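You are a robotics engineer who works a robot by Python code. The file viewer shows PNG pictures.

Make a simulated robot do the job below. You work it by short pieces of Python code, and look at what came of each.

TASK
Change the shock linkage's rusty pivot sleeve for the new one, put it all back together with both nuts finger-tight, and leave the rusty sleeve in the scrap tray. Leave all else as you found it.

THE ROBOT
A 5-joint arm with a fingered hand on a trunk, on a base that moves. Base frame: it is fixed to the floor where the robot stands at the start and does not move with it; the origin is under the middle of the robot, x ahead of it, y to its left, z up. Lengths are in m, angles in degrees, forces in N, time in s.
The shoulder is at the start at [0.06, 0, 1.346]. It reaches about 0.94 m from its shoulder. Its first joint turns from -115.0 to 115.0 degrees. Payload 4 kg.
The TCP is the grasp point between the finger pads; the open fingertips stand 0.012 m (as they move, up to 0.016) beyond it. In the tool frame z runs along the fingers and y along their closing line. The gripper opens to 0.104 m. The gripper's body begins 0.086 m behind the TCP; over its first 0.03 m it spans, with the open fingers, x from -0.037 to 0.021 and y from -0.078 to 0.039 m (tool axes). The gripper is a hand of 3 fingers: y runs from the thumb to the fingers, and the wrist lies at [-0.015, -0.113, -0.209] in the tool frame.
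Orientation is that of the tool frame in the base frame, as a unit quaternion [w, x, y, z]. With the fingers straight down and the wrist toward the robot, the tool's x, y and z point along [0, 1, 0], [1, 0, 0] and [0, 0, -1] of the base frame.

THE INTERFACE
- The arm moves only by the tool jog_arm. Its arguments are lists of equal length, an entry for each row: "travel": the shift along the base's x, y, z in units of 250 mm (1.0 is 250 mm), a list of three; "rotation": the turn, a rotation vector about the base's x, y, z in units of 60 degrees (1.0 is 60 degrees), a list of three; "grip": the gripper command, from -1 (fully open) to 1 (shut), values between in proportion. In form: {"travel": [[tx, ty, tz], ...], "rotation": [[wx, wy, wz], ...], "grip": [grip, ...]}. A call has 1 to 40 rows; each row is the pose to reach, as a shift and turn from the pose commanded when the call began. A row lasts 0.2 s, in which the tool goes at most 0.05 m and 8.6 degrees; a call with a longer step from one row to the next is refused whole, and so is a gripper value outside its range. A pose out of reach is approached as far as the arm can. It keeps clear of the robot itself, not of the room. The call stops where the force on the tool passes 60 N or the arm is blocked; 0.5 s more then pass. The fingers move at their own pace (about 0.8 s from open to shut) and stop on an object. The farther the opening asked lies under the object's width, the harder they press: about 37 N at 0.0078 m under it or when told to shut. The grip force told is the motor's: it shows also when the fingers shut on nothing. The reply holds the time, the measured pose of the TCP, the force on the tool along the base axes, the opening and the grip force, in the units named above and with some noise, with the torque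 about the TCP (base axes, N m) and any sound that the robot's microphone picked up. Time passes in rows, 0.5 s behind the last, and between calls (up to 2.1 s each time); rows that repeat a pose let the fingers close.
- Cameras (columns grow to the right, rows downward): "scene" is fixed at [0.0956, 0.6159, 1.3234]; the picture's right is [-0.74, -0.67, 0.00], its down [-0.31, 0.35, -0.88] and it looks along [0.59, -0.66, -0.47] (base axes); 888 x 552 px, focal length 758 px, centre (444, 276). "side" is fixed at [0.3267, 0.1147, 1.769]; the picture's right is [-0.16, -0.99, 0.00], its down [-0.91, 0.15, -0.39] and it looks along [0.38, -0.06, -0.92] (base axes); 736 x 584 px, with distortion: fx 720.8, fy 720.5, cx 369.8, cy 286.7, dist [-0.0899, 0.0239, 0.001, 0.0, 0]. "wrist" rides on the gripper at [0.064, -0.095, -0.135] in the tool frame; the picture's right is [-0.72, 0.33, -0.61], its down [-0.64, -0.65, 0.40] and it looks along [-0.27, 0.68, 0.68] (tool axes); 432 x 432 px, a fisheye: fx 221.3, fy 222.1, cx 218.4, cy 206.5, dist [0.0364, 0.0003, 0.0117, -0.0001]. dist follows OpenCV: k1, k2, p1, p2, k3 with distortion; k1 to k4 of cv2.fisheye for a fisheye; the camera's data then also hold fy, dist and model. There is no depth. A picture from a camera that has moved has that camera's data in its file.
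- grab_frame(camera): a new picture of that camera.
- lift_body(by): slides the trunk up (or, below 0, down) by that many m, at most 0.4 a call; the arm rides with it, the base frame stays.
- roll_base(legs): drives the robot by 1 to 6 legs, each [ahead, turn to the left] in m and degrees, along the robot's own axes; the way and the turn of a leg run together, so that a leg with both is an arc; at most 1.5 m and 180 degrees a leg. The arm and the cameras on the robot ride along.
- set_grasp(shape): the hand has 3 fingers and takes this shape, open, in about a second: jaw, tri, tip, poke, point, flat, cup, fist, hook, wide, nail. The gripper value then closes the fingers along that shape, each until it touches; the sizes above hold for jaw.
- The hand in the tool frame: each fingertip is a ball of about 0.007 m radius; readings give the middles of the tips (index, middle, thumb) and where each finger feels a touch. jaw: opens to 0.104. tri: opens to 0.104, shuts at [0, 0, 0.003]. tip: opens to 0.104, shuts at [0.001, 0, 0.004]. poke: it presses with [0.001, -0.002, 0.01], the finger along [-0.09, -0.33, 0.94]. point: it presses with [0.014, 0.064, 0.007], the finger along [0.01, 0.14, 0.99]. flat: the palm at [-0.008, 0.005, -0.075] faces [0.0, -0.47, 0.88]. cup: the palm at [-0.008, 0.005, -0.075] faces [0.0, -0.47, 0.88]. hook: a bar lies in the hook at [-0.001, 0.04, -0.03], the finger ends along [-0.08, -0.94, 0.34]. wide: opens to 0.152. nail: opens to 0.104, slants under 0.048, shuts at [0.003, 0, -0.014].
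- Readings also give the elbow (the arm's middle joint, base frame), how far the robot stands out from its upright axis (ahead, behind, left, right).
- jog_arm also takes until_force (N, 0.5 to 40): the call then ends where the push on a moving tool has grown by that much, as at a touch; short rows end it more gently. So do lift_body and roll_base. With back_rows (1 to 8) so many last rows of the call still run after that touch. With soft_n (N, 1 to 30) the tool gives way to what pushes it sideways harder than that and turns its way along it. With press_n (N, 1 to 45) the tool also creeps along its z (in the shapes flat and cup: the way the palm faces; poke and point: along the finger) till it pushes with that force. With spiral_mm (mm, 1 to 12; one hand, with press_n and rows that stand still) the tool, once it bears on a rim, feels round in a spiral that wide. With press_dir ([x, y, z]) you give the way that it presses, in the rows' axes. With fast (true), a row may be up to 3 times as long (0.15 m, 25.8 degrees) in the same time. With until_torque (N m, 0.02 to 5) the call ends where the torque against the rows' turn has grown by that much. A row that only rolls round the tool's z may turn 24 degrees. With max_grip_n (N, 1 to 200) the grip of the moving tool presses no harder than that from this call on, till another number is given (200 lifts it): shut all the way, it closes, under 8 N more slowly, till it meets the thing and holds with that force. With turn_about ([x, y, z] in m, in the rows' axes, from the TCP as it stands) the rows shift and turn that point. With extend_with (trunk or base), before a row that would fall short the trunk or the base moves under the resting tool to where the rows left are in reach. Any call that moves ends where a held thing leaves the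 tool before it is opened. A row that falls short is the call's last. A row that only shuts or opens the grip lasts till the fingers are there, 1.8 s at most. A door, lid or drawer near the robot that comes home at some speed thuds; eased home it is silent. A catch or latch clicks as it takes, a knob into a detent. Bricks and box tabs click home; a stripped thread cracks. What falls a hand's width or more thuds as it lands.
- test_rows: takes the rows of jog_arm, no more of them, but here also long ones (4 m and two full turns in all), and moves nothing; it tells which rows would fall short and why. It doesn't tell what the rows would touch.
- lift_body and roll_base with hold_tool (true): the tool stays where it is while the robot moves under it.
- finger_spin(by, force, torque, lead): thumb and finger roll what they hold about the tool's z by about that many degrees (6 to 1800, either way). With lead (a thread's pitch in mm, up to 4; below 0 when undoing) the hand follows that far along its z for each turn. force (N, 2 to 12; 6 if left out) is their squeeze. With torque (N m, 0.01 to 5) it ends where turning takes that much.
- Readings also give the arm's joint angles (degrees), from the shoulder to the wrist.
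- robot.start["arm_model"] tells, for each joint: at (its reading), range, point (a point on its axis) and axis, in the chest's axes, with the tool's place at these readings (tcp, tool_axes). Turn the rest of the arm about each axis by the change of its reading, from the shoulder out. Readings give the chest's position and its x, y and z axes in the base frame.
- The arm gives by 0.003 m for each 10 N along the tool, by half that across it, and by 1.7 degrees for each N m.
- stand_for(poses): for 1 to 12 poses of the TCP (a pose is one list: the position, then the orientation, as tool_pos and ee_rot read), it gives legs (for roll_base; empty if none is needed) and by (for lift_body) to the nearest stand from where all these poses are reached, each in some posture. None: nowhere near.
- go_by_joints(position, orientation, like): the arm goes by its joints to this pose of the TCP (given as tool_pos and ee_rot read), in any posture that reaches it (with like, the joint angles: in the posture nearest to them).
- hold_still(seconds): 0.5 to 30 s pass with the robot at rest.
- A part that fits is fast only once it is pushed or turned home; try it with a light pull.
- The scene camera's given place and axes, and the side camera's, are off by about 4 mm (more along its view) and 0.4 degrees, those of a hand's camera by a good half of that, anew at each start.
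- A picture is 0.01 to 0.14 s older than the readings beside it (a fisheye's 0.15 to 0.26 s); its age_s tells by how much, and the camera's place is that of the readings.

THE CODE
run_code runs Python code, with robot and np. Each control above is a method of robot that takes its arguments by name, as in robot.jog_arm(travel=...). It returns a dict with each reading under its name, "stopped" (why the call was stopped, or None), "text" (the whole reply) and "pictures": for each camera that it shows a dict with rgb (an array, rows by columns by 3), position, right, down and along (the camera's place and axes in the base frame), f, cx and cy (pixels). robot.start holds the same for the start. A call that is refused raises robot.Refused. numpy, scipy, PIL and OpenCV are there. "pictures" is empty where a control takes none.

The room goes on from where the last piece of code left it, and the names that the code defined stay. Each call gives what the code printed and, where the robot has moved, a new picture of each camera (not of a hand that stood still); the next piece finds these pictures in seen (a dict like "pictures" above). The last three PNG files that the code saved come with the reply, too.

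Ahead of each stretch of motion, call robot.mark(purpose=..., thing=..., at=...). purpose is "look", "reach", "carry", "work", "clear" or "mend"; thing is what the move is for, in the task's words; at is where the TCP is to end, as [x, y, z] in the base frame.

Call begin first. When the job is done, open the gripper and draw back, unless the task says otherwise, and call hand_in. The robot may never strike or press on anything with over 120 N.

Request:
begin()

```text
The code runs in /workdir/runs/start0.
time_s: 0.0
tool_pos: [0.4527, 0.0315, 1.0222]
ee_rot: [0.158, 0.683, 0.687, 0.189]
ft_force: [0.2, 0.2, -0.1]
ft_torque: [0.01, 0.0, 0.05]
opening: 0.1035
grasp_force: 0.1
shape: jaw
fingertips: [[0.0065, 0.0577, 0.0032], [-0.0105, 0.0597, 0.0036], [0.0004, -0.0594, 0.001]]
joint angles: [-2.0, 59.2, 0.0, 146.0, 0.0, -90.7, 2.6]
elbow: [0.3719, 0.0127, 1.4837]
trunk travel left (down, up): [-0.859, 0.131]
robot x, y, heading: [-0.0, -0.0006, -0.0]
stands out: [0.516, 0.286, 0.326, 0.326]
chest position: [0.0009, 0.0, 1.3466]
chest axes: [[1.0, 0.0, 0.0], [0.0, 1.0, -0.0001], [0.0, 0.0001, 1.0]]
at 0 s; pictures: scene, wrist, side
```

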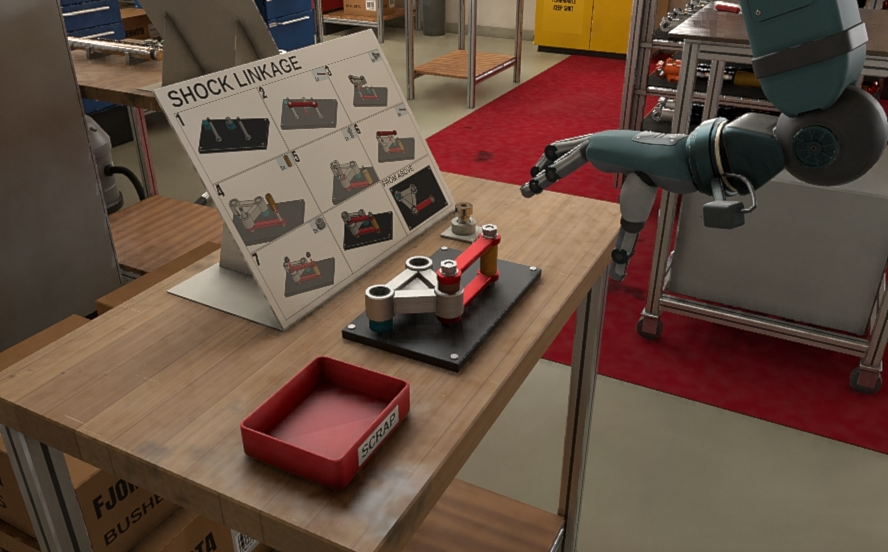

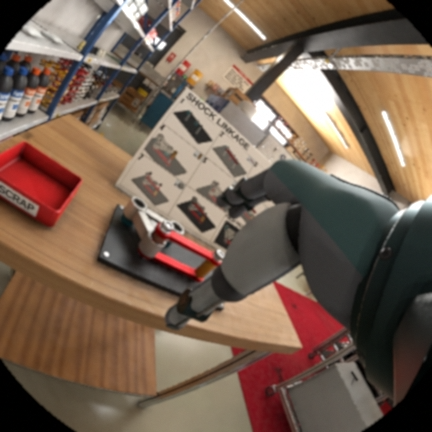

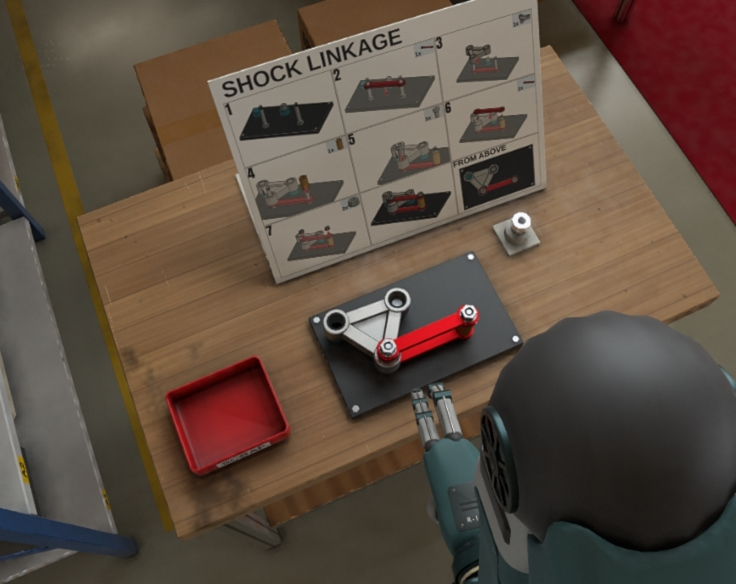

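```python
import cv2, os
from PIL import Image
print(robot.start.keys())
print(robot.start['arm_model'])
for k,p in robot.start['pictures'].items():
    print(k,{a:b for a,b in p.items() if a!='rgb'})
def crop(p,box,s,name):
    im=p['rgb'] if isinstance(p,dict) else p
    x0,y0,x1,y1=box
    c=cv2.resize(im[y0:y1,x0:x1],None,fx=s,fy=s,interpolation=cv2.INTER_CUBIC)
    Image.fromarray(c).save(name)
P=robot.start['pictures']
crop(P['side'],(200,0,560,290),4,'a.png')
crop(P['scene'],(150,25,470,335),4,'b.png')
crop(P['scene'],(330,180,560,380),6,'c.png')
```

```text
dict_keys(['stopped', 'text', 'time_s', 'tool_pos', 'ee_rot', 'ft_force', 'ft_torque', 'opening', 'grasp_force', 'shape', 'fingertips', 'joint angles', 'elbow', 'trunk travel left (down, up)', 'robot x, y, heading', 'stands out', 'chest position', 'chest axes', 'pictures', 'arm_model'])
{'at': [-2.01, 59.18, 0.0, 145.95, 0.0, -90.73, 2.64], 'range': [[-112.0, 112.0], [-18.0, 155.0], [0.0, 0.0], [2.0, 147.0], [0.0, 0.0], [-115.0, 115.0], [-172.0, 172.0]], 'point': [[0.06, -0.0001, -0.0999], [0.06, -0.0001, 0.0001], [0.1473, 0.0029, 0.0522], [0.3704, 0.0108, 0.1418], [0.356, 0.0103, 0.0232], [0.2536, 0.0067, -0.1951], [0.3173, 0.0089, -0.224]], 'axis': [[0.0, 0.0001, -1.0], [-0.0351, 0.9994, 0.0001], [0.0, 0.0, 0.0], [-0.0351, 0.9994, 0.0001], [0.0, 0.0, 0.0], [-0.0351, 0.9994, 0.0001], [0.91, 0.032, -0.4133]], 'slides': [False, False, False, False, False, False, False], 'tcp': [0.453, 0.0304, -0.3238], 'tool_axes': [[-0.016, 0.999, 0.042], [0.8785, -0.006, 0.4777], [0.4775, 0.0446, -0.8775]]}
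scene {'position': array([0.0956, 0.6159, 1.3234]), 'right': array([-0.7438, -0.6683,  0.    ]), 'down': array([-0.3131,  0.3484, -0.8835]), 'along': array([ 0.5905, -0.6572, -0.4684]), 'f': 758.3, 'cx': 444.0, 'cy': 276.0, 'age_s': 0.022}
wrist {'position': array([0.3038, 0.0886, 1.0979]), 'right': array([ 0.0044, -0.7482,  0.6635]), 'down': array([-0.3691, -0.6179, -0.6943]), 'along': array([ 0.9294, -0.2419, -0.2788]), 'f': 221.3, 'cx': 218.4, 'cy': 206.5, 'fy': 222.1, 'dist': array([ 0.0364,  0.0003,  0.0117, -0.0001]), 'model': 'fisheye', 'age_s': 0.23}
side {'position': array([0.3267, 0.1147, 1.769 ]), 'right': array([-0.1612, -0.9869,  0.    ]), 'down': array([-0.9098,  0.1486, -0.3876]), 'along': array([ 0.3826, -0.0625, -0.9218]), 'f': 720.8, 'cx': 369.8, 'cy': 286.7, 'fy': 720.5, 'dist': array([-0.0899,  0.0239,  0.001 ,  0.    ,  0.    ]), 'model': 'radial', 'age_s': 0.014}
at 0 s; pictures: a.png, b.png, c.png
```

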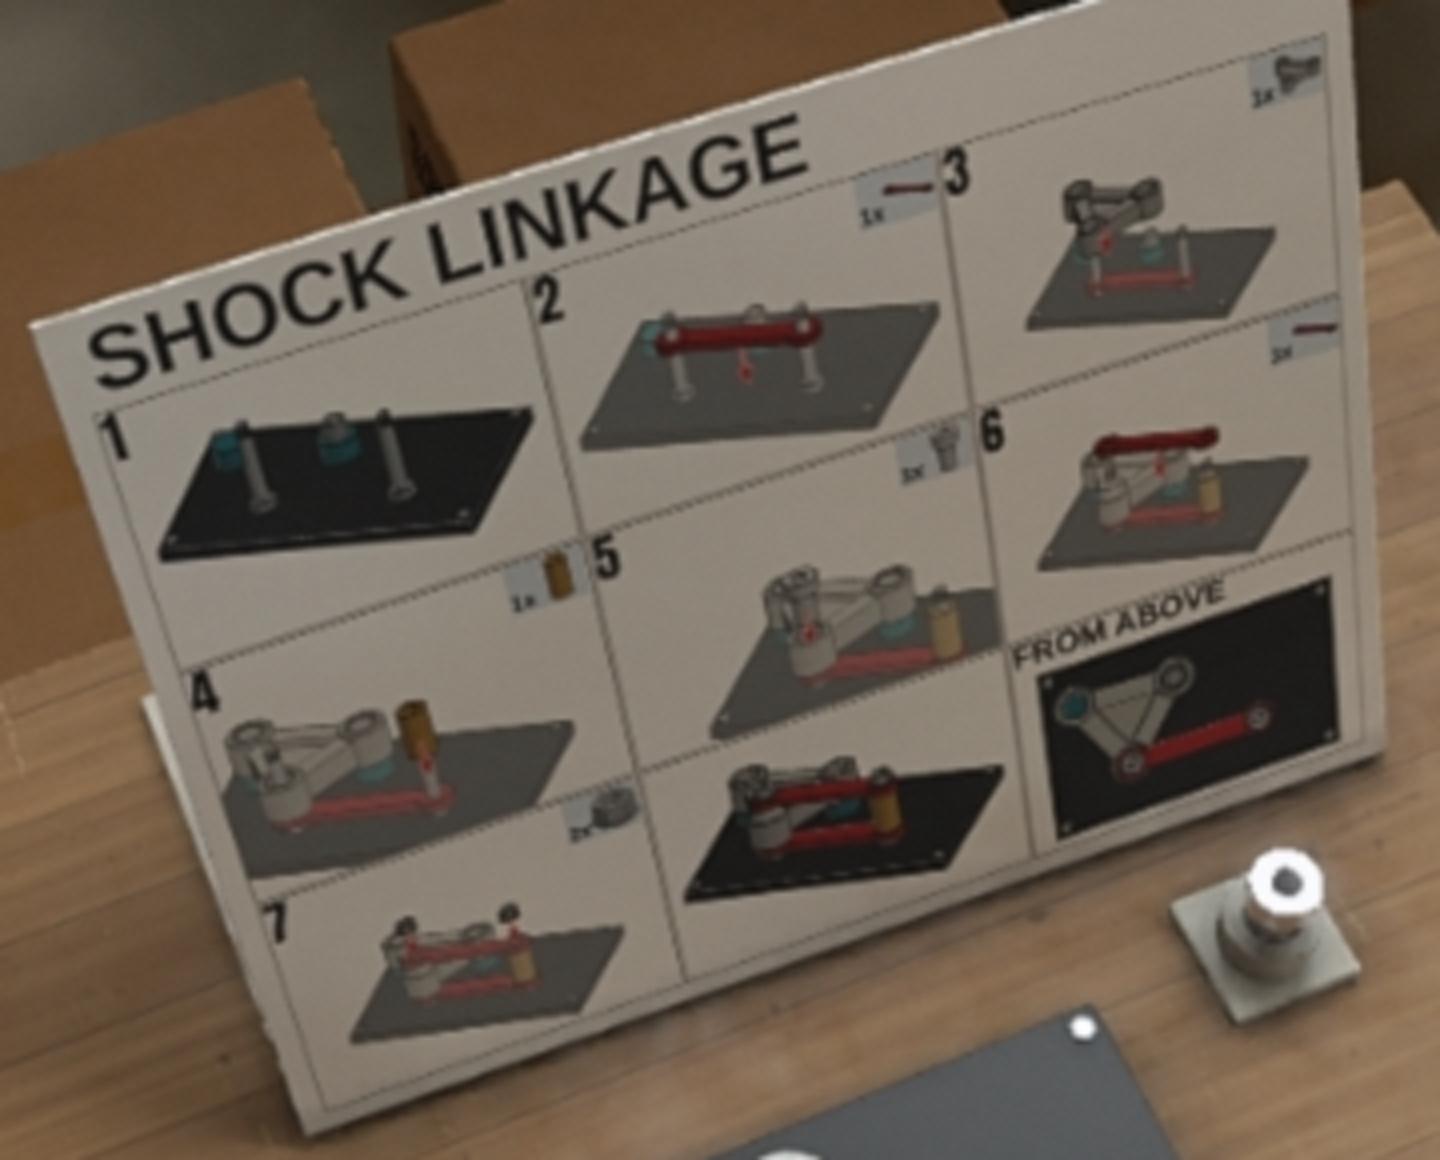

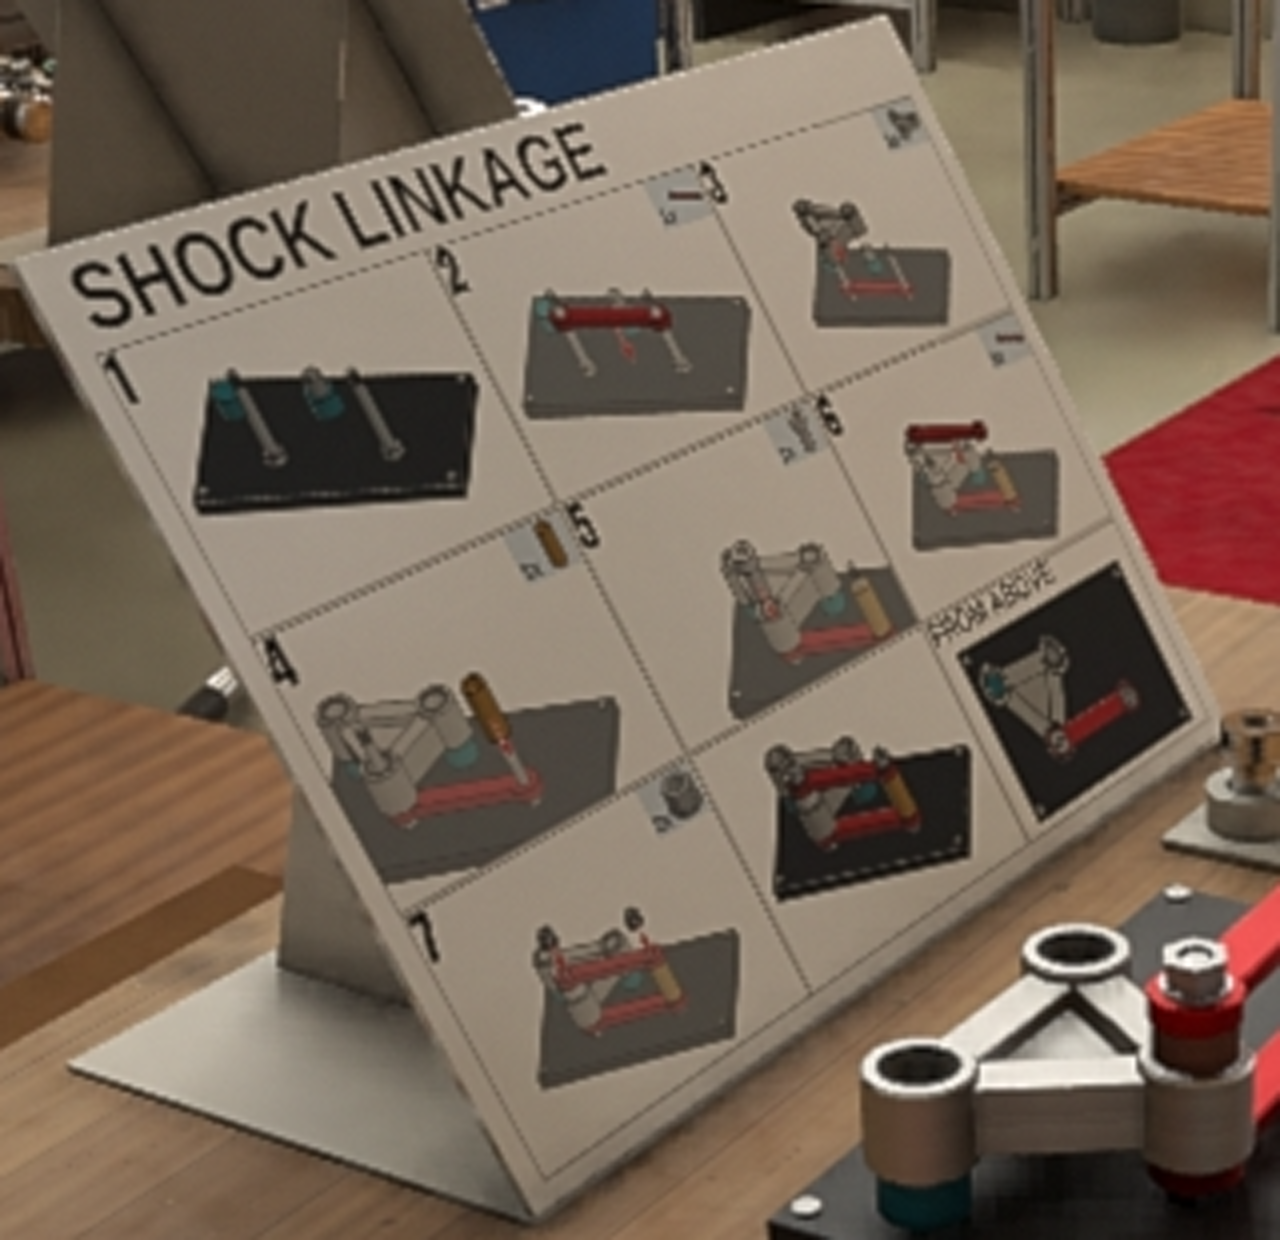

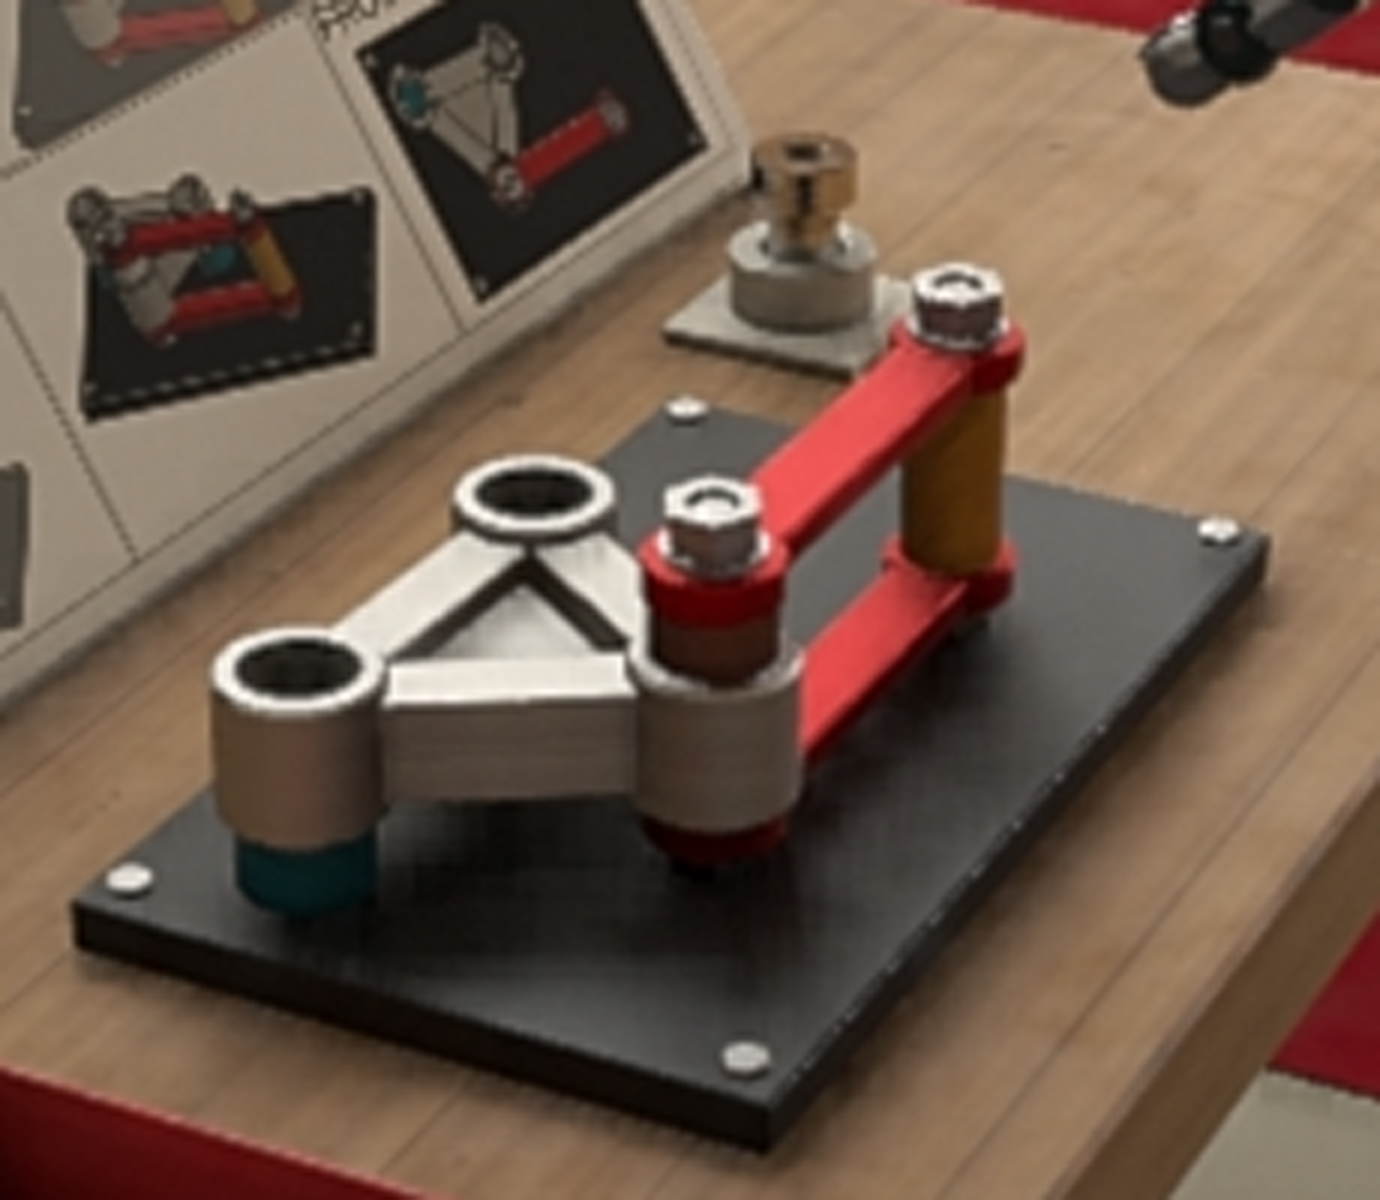

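```python
def grab(cam,n=8):
    ims=[]
    for i in range(n):
        r=robot.grab_frame(camera=cam)
        p=r['pictures'][cam]
        ims.append(p['rgb'].astype(np.float32))
    p=dict(p); p['rgb']=np.clip(np.mean(ims,0),0,255).astype(np.uint8); p['fl']=np.mean(ims,0)
    return p
S0=grab('scene',10); D0=grab('side',10); W0=grab('wrist',6)
def crop(p,box,s,name,grid=0,gamma=1.0,pts=None):
    im=p['rgb'] if isinstance(p,dict) else p
    x0,y0,x1,y1=[int(v) for v in box]
    x0=max(x0,0);y0=max(y0,0)
    c=cv2.resize(im[y0:y1,x0:x1],None,fx=s,fy=s,interpolation=cv2.INTER_CUBIC)
    if gamma!=1.0: c=(255*(c/255.)**gamma).astype(np.uint8)
    c=np.ascontiguousarray(c)
    if grid:
        for x in range((x0//grid+1)*grid,x1,grid):
            X=int((x-x0+0.5)*s); cv2.line(c,(X,0),(X,12),(255,255,0),1); cv2.putText(c,str(x),(X-14,26),0,0.45,(255,255,0),1)
        for y in range((y0//grid+1)*grid,y1,grid):
            Y=int((y-y0+0.5)*s); cv2.line(c,(0,Y),(12,Y),(255,255,0),1); cv2.putText(c,str(y),(14,Y+5),0,0.45,(255,255,0),1)
    if pts is not None:
        for q in pts:
            cv2.circle(c,(int((q[0]-x0+0.5)*s),int((q[1]-y0+0.5)*s)),1,(0,255,0),-1)
    if name: Image.fromarray(c).save(name)
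    return c
crop(D0,(300,200,550,425),6,'a.png',grid=10)
crop(S0,(420,190,520,340),10,'b.png',grid=10,gamma=0.8)
crop(W0,(90,170,250,310),8,'c.png',grid=10)
```

```text
at 0 s; pictures: a.png, b.png, c.png
```

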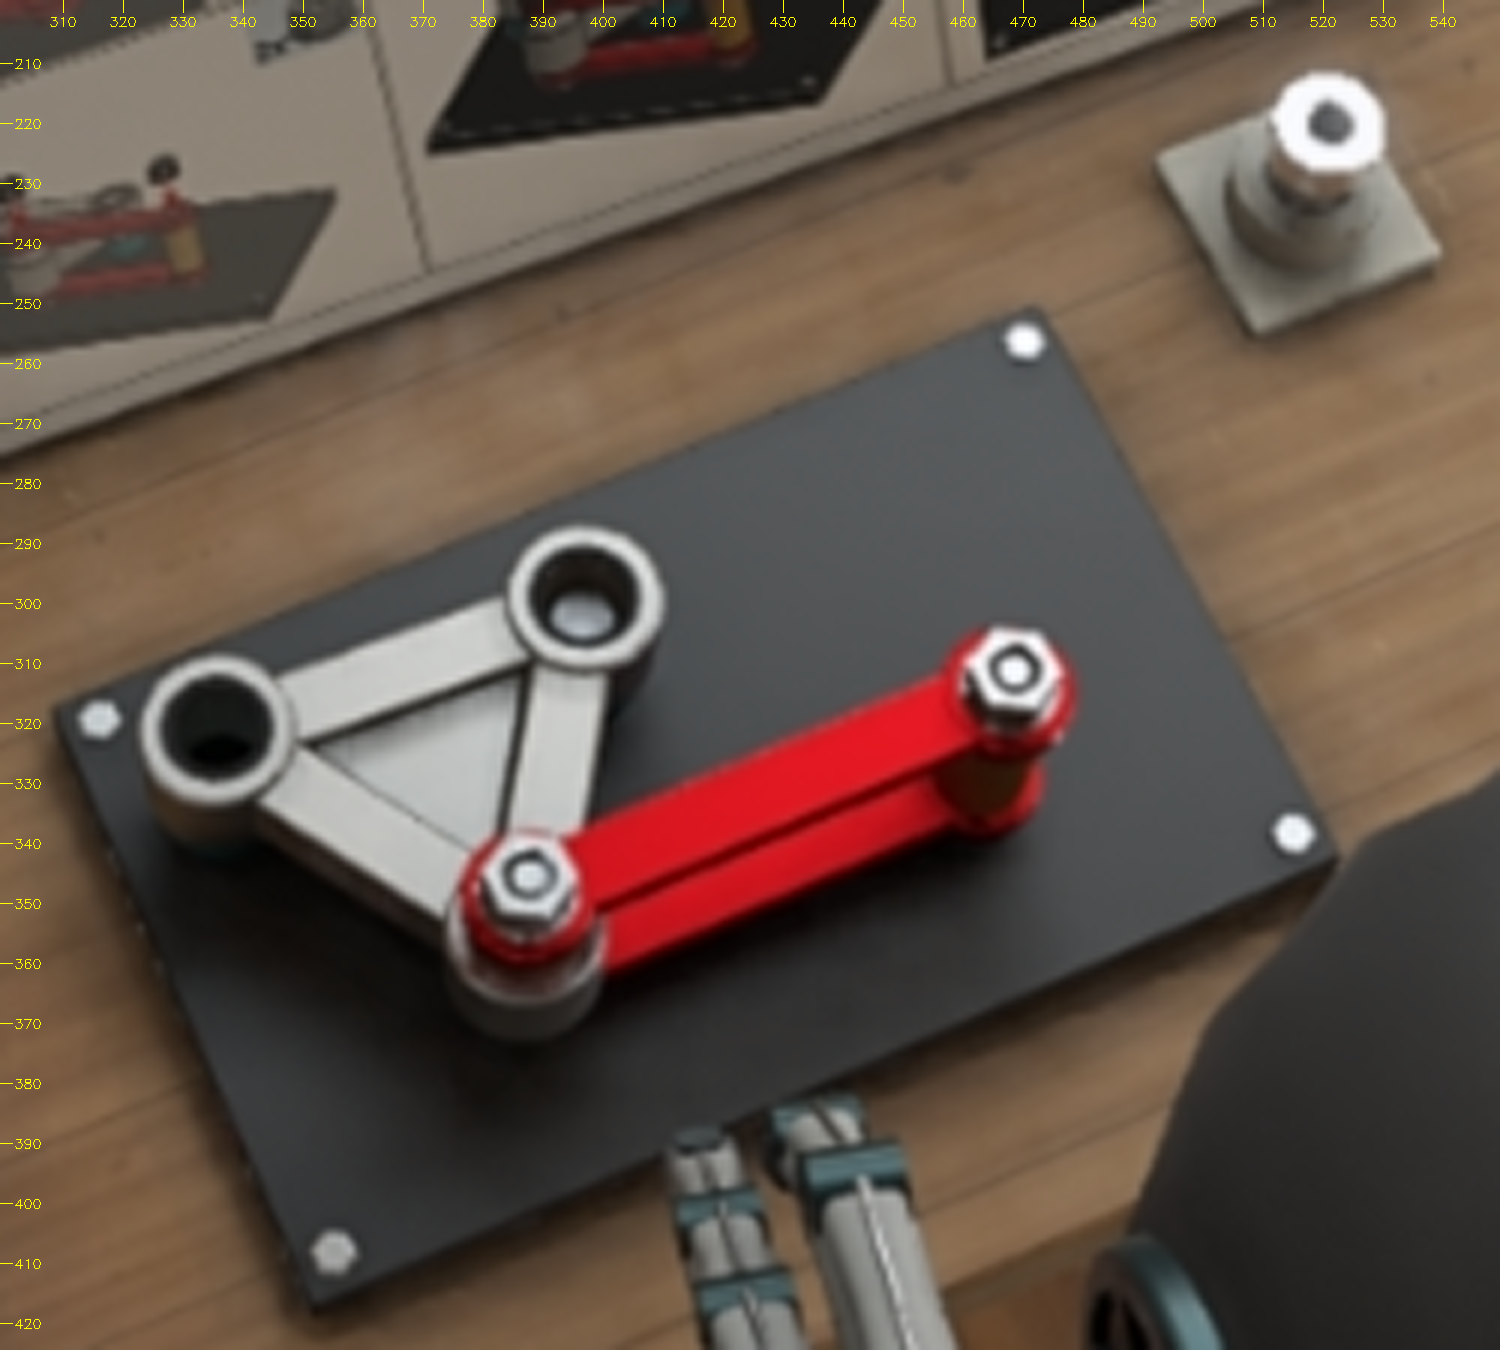

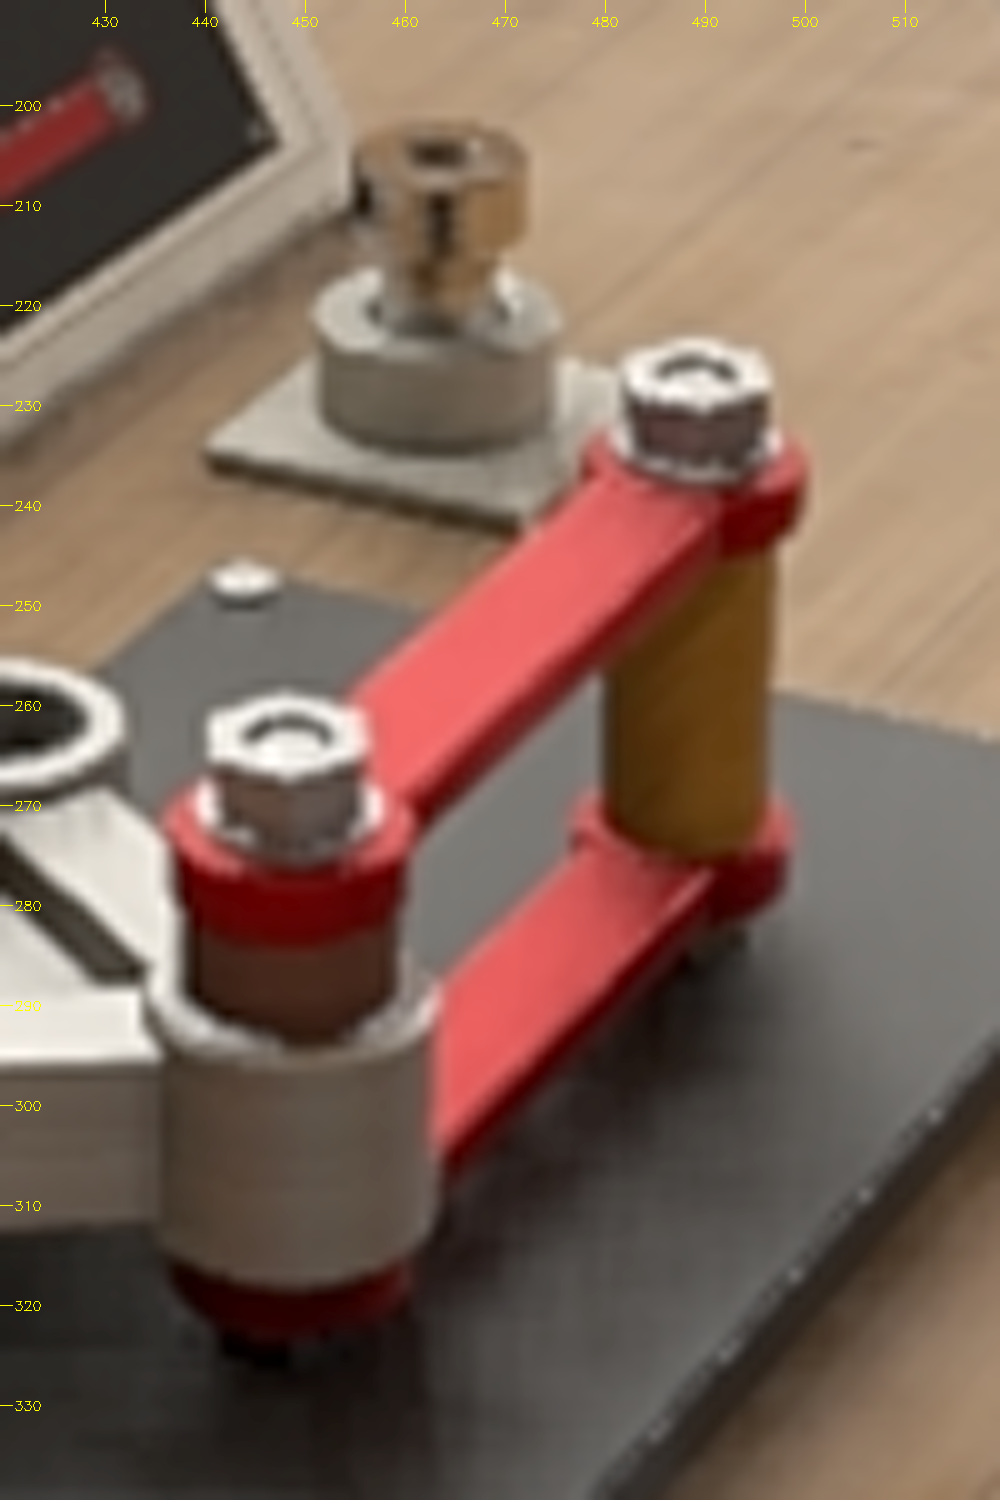

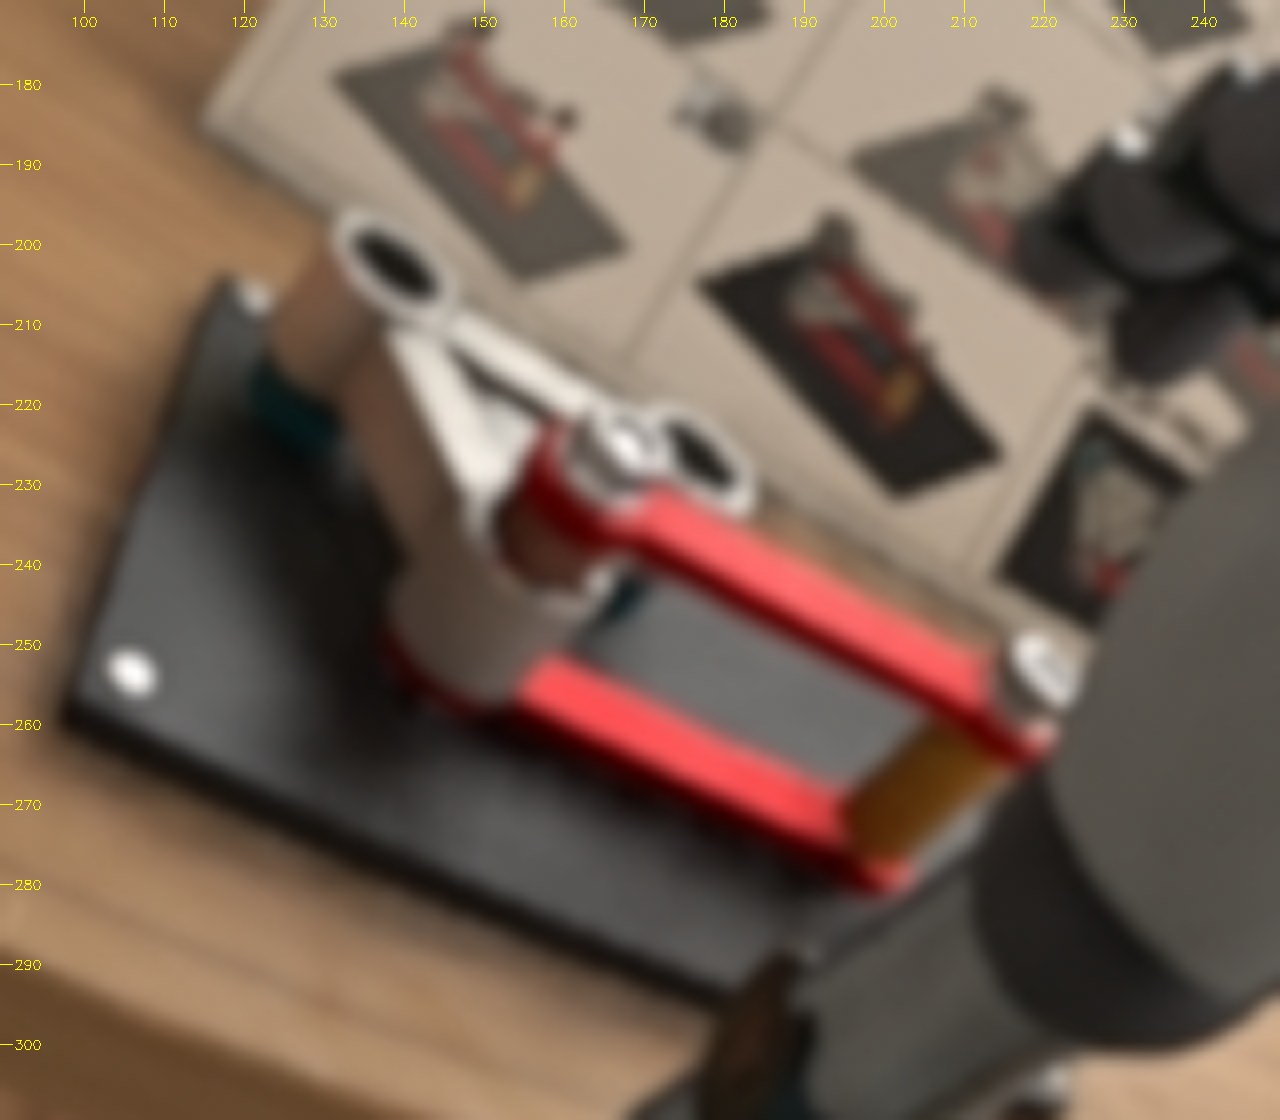

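```python
from scipy.optimize import least_squares
from scipy.spatial.transform import Rotation as Rot
np.set_printoptions(precision=4,suppress=True,linewidth=150)
def camR(p):
    R=np.array([p['right'],p['down'],p['along']],float)
    U,_,Vt=np.linalg.svd(R); return U@Vt
def proj(p,X):
    X=np.atleast_2d(np.array(X,float))
    c=(X-p['position'])@camR(p).T
    x=c[:,0]/c[:,2]; y=c[:,1]/c[:,2]
    m=p.get('model'); fy=p.get('fy',p['f'])
    if m=='radial':
        k1,k2,p1,p2,k3=p['dist']; r2=x*x+y*y; g=1+k1*r2+k2*r2**2+k3*r2**3
        x,y=x*g+2*p1*x*y+p2*(r2+2*x*x), y*g+p1*(r2+2*y*y)+2*p2*x*y
    elif m=='fisheye':
        k=p['dist']; rr=np.hypot(c[:,0],c[:,1])+1e-12; th=np.arctan2(rr,c[:,2])
        td=th*(1+k[0]*th**2+k[1]*th**4+k[2]*th**6+k[3]*th**8)
        x=c[:,0]/rr*td; y=c[:,1]/rr*td
    return np.stack([p['f']*x+p['cx']-0.5,fy*y+p['cy']-0.5],1)
def ray(p,uv):
    u,v=uv[0]+0.5,uv[1]+0.5; m=p.get('model'); fy=p.get('fy',p['f'])
    x=(u-p['cx'])/p['f']; y=(v-p['cy'])/fy
    if m=='radial':
        q=cv2.undistortPoints(np.array([[[x,y]]]),np.eye(3),np.array(p['dist']))[0,0]; d=np.array([q[0],q[1],1])
    elif m=='fisheye':
        k=p['dist']; td=np.hypot(x,y); th=td
        for i in range(30): th=td/(1+k[0]*th**2+k[1]*th**4+k[2]*th**6+k[3]*th**8)
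        d=np.array([np.sin(th)*x/td,np.sin(th)*y/td,np.cos(th)])
    else: d=np.array([x,y,1])
    d=camR(p).T@d; return d/np.linalg.norm(d)
def onz(p,uv,z):
    d=ray(p,uv); return p['position']+d*(z-p['position'][2])/d[2]
def tri(obs):
    A=np.zeros((3,3));b=np.zeros(3)
    for p,uv in obs:
        d=ray(p,uv); M=np.eye(3)-np.outer(d,d); A+=M; b+=M@p['position']
    X=np.linalg.solve(A,b)
    return X,[proj(p,X)[0]-uv for p,uv in obs]
def blob(p,uv,r=4,dark=False):
    g=p['fl'].min(2) if not dark else 255-p['fl'].mean(2)
    u,v=uv
    for it in range(4):
        x0,y0=int(round(u)),int(round(v))
        ys,xs=np.mgrid[y0-r-1:y0+r+2,x0-r-1:x0+r+2]
        w=g[ys,xs].copy(); m=np.hypot(xs-u,ys-v)<=r
        lo=np.percentile(w[m],25); hi=w[m].max()
        w=np.clip((w-lo)/(hi-lo)-0.3,0,0.45)*m
        u=(w*xs).sum()/w.sum(); v=(w*ys).sum()/w.sum()
    return np.array([u,v])
F={}
F['b_fl']={'side':blob(D0,(316.2,319.3),5),'scene':blob(S0,(351,326),5),'wrist':(121.2,206.6)}
F['b_nl']={'side':blob(D0,(355.2,408.2),5),'scene':blob(S0,(454,355.7),5),'wrist':blob(W0,(106,253.6),5)}
F['b_fr']={'side':blob(D0,(470.3,256.2),5),'scene':blob(S0,(443.8,247.5),5)}
F['b_nr']={'side':blob(D0,(515.2,338.4),5),'scene':blob(S0,(532.5,268),5)}
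F['nutA']={'side':(387.6,345.3),'scene':(448.2,263.1),'wrist':(167.5,224.8)}
F['nutB']={'side':(468.6,311.2),'scene':(489.2,227.0),'wrist':(220.2,252.8)}
F['new']={'side':(521.1,219.7),'scene':(463.4,204.8)}
F['r1']={'side':(335.8,320.9),'scene':(379.3,290.6),'wrist':(138.8,202.7)}
F['r2']={'side':(397.0,299.2),'scene':(418.5,261.6),'wrist':(176.8,226.5)}
C0={'side':D0,'scene':S0,'wrist':W0}
for k,o in F.items():
    X,e=tri([(C0[c],np.array(o[c])) for c in ('side','scene')])
    print(k,X,np.round(e,2).tolist(), {c:np.round(o[c],2).tolist() for c in o}, proj(W0,X)[0]-o['wrist'] if 'wrist' in o else '')
r=robot.start
def qR(q): return Rot.from_quat([q[1],q[2],q[3],q[0]])
R0=qR(r['ee_rot']); tips=np.array(r['tool_pos'])+R0.apply(r['fingertips'])
print(tips)
crop(S0,(510,140,660,300),7,'a.png',grid=10,gamma=0.7,pts=proj(S0,tips))
crop(D0,(390,365,480,450),10,'b.png',grid=10,gamma=0.7,pts=proj(D0,tips))
crop(W0,(140,150,310,350),6,'c.png',grid=10,gamma=0.7,pts=proj(W0,tips))
```

```text
b_fl [0.6687 0.1329 0.8636] [[-1.51, -1.45], [2.37, 0.65]] {'side': [316.19, 319.37], 'scene': [351.02, 325.75], 'wrist': [121.2, 206.6]} [-2.1229 -0.3024]
b_nl [0.5411 0.0996 0.8635] [[-1.38, -1.54], [2.37, 0.56]] {'side': [355.23, 408.15], 'scene': [453.77, 355.56], 'wrist': [106.13, 253.64]} [-3.2651  0.81  ]
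b_fr [ 0.7262 -0.0908  0.8646] [[-1.36, -1.4], [1.89, 0.47]] {'side': [470.31, 256.34], 'scene': [443.95, 247.38]} 
b_nr [ 0.5993 -0.1243  0.8642] [[-1.38, -1.56], [2.05, 0.4]] {'side': [515.21, 338.36], 'scene': [532.53, 267.59]} 
nutA [0.5933 0.0505 0.939 ] [[-1.43, -1.52], [2.19, 0.54]] {'side': [387.6, 345.3], 'scene': [448.2, 263.1], 'wrist': [167.5, 224.8]} [-0.5626 -0.5438]
nutB [ 0.6204 -0.0557  0.9394] [[-1.35, -1.45], [1.94, 0.44]] {'side': [468.6, 311.2], 'scene': [489.2, 227.0], 'wrist': [220.2, 252.8]} [0.1427 1.5097]
new [ 0.7547 -0.1646  0.8976] [[-1.27, -1.3], [1.66, 0.41]] {'side': [521.1, 219.7], 'scene': [463.4, 204.8]} 
r1 [0.646  0.1076 0.9079] [[-1.49, -1.47], [2.29, 0.63]] {'side': [335.8, 320.9], 'scene': [379.3, 290.6], 'wrist': [138.8, 202.7]} [-1.4266 -0.2742]
r2 [0.6629 0.0257 0.9078] [[-1.55, -1.57], [2.27, 0.59]] {'side': [397.0, 299.2], 'scene': [418.5, 261.6], 'wrist': [176.8, 226.5]} [-0.9707  0.3819]
[[0.5049 0.0378 1.0471]
 [0.5071 0.0209 1.047 ]
 [0.4009 0.0323 0.9931]]
at 0 s; pictures: a.png, b.png, c.png
```

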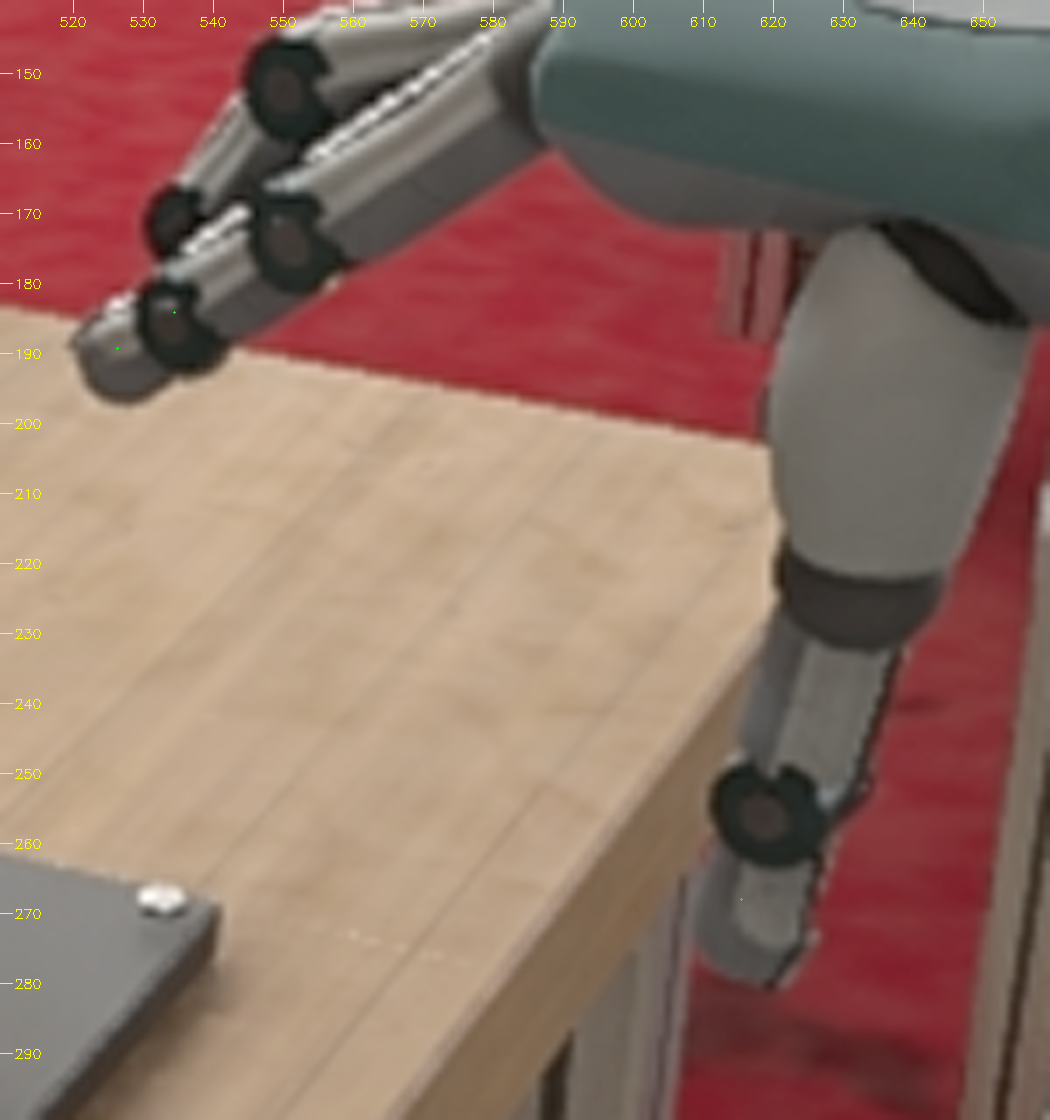

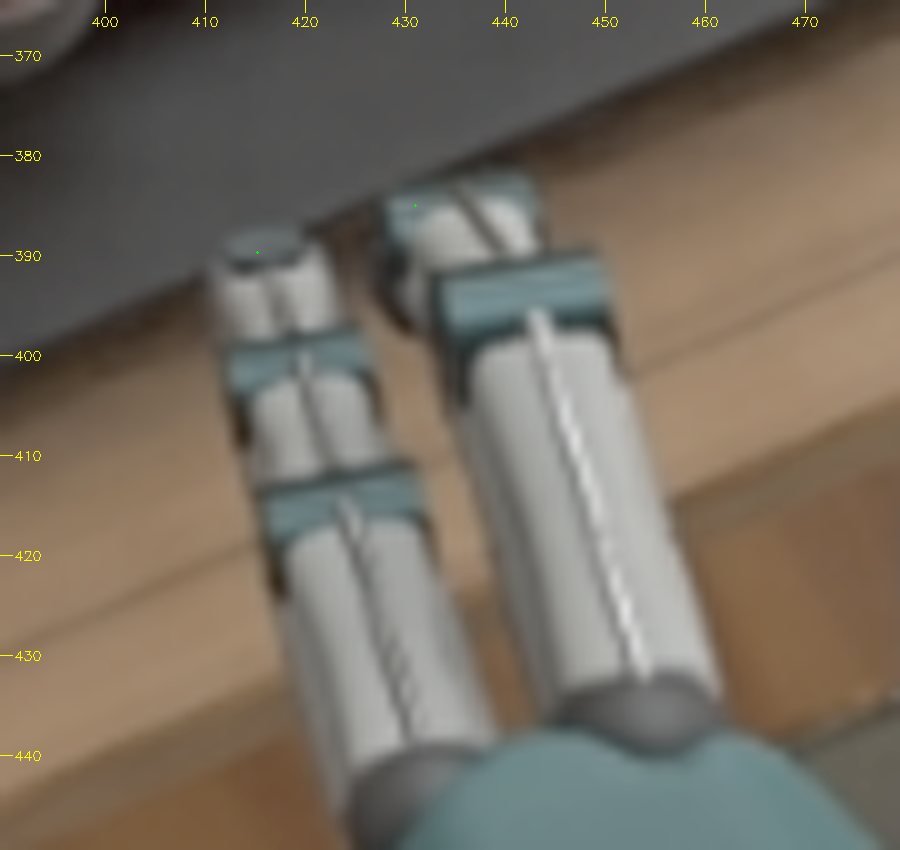

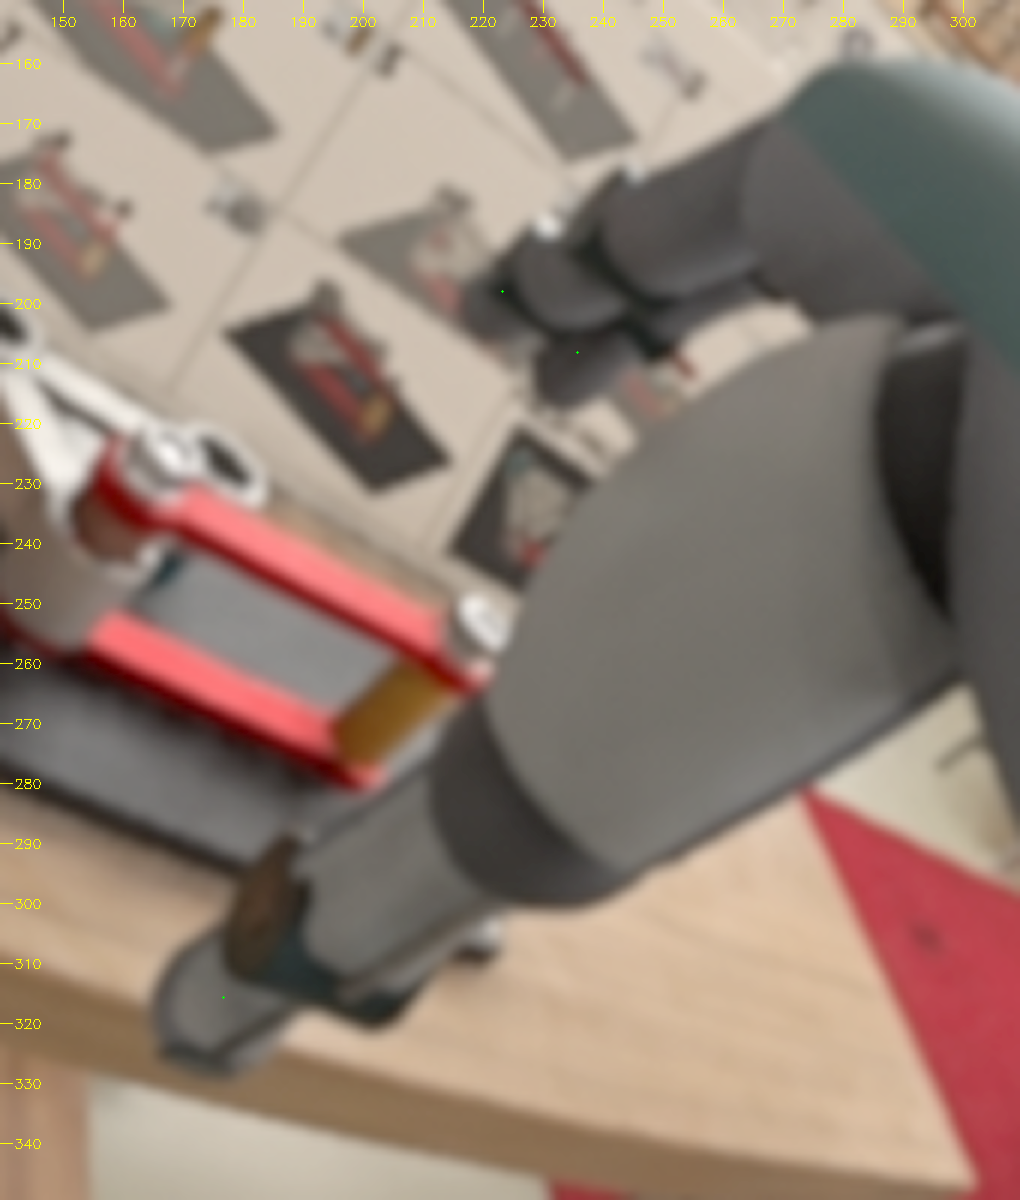

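```python
def adj(p,x):
    q=dict(p); R=camR(p)
    q['position']=np.array(p['position'])+R.T@x[:3]
    R2=Rot.from_rotvec(x[3:6]).as_matrix()@R
    q['right'],q['down'],q['along']=R2
    return q
names=list(F)
X0=np.array([tri([(C0[c],np.array(F[k][c])) for c in ('side','scene')])[0] for k in names])
known=[('scene',tips[0],(527.7,190.3),1.2),('scene',tips[2],(617.5,271.5),1.5),('side',tips[0],(416.6,393.0),1.5),
       ('wrist',tips[0],(222.5,199.5),1.5),('wrist',tips[1],(235,211),1.5),('wrist',tips[2],(175.5,318),2.5)]
def unpack(v): return {'scene':v[0:6],'side':v[6:12],'wrist':v[12:18]},v[18:].reshape(-1,3)
def res(v):
    cs,X=unpack(v); C={c:adj(C0[c],cs[c]) for c in cs}; r=[]
    for c,s in (('scene',1),('side',1),('wrist',0.6)):
        r+=list(cs[c][:3]/(np.array([.003,.003,.005])*s))+list(cs[c][3:]/np.radians(0.3*s))
    for k,x in zip(names,X):
        for c,uv in F[k].items(): r+=list((proj(C[c],x)[0]-uv)/(0.5 if c=='wrist' else 0.25))
    for c,x,uv,s in known: r+=list((proj(C[c],x)[0]-uv)/s)
    z=dict(zip(names,X[:,2]))
    r+=[(z['b_fl']-z[k])/2e-4 for k in('b_nl','b_fr','b_nr')]+[(z['nutA']-z['nutB'])/3e-4,(z['r1']-z['r2'])/3e-4]
    return np.array(r)
sol=least_squares(res,np.r_[np.zeros(18),X0.ravel()],x_scale=1e-3)
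cs,X=unpack(sol.x); print(sol.cost,cs)
cov=np.linalg.inv(sol.jac.T@sol.jac); sd=np.sqrt(np.diag(cov))[18:].reshape(-1,3)
PT=dict(zip(names,X))
for k,s in zip(names,sd): print(k,PT[k],s*1000)
S=adj(S0,cs['scene']); D=adj(D0,cs['side']); W=adj(W0,cs['wrist'])
print('link',np.linalg.norm(PT['nutA']-PT['nutB']), np.degrees(np.arctan2(*(PT['nutB']-PT['nutA'])[[0,1]]*[1,-1])))
print('plate',np.linalg.norm(PT['b_fl']-PT['b_fr']),np.linalg.norm(PT['b_fl']-PT['b_nl']),np.degrees(np.arctan2(*(PT['b_fr']+PT['b_nr']-PT['b_fl']-PT['b_nl'])[[0,1]]*[1,-1])))
for n,a,b in [('plate nl corner top',(352,417),(458,363.5)),('table near right',(718,296),(622,204)),('board bl',(277,283.5),(284,329)),('stand corner',(492.3,225.5),(440.3,234.5))]:
    print(n,tri([(D,np.array(a)),(S,np.array(b))]))
for uv in [(178,538),(718,296),(78,217),(550,45)]: print('table',onz(D,uv,0.85))
crop(D0,(150,340,310,490),7,'a.png',grid=10)
crop(S0,(230,340,430,500),6,'b.png',grid=10)
```

```text
10.443360510055 {'scene': array([ 0.0007, -0.0024,  0.005 ,  0.0011,  0.0014,  0.0012]), 'side': array([-0.0009, -0.0006,  0.0016, -0.0063,  0.0013,  0.0007]), 'wrist': array([ 0.0008, -0.002 , -0.0032,  0.0002,  0.0004, -0.0016])}
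b_fl [0.6734 0.1321 0.8643] [1.8844 1.0759 1.5328]
b_nl [0.5458 0.0989 0.8643] [1.3723 1.0042 1.5252]
b_fr [ 0.7318 -0.0917  0.8644] [2.2183 1.5599 1.55  ]
b_nr [ 0.6045 -0.1248  0.8643] [1.6978 1.5945 1.5395]
nutA [0.5977 0.05   0.9395] [1.436  0.9882 1.1895]
nutB [ 0.6252 -0.0561  0.9396] [1.6    1.255  1.1998]
new [ 0.7604 -0.1654  0.8973] [2.4365 1.8942 1.6466]
r1 [0.6505 0.1069 0.9084] [1.6882 1.0164 1.3471]
r2 [0.6676 0.0251 0.9083] [1.7701 1.1135 1.3509]
link 0.10960891110228432 14.528454985350288
plate 0.2313108285004657 0.13190181382168778 14.660064046120654
plate nl corner top (array([0.5353, 0.1046, 0.8618]), [array([0.2226, 0.2534]), array([-0.3902, -0.0946])])
table near right (array([ 0.6305, -0.4202,  0.8548]), [array([-5.4376, -5.6208]), array([6.751 , 0.7117])])
board bl (array([0.7384, 0.1789, 0.8543]), [array([0.0511, 0.0459]), array([-0.0792, -0.0241])])
stand corner (array([ 0.779 , -0.1359,  0.8542]), [array([0.1211, 0.1245]), array([-0.1641, -0.0432])])
table [0.4229 0.3377 0.85  ]
table [ 0.6226 -0.4279  0.85  ]
table [0.8938 0.4578 0.85  ]
table [ 1.095  -0.3097  0.85  ]
at 0 s; pictures: a.png, b.png
```

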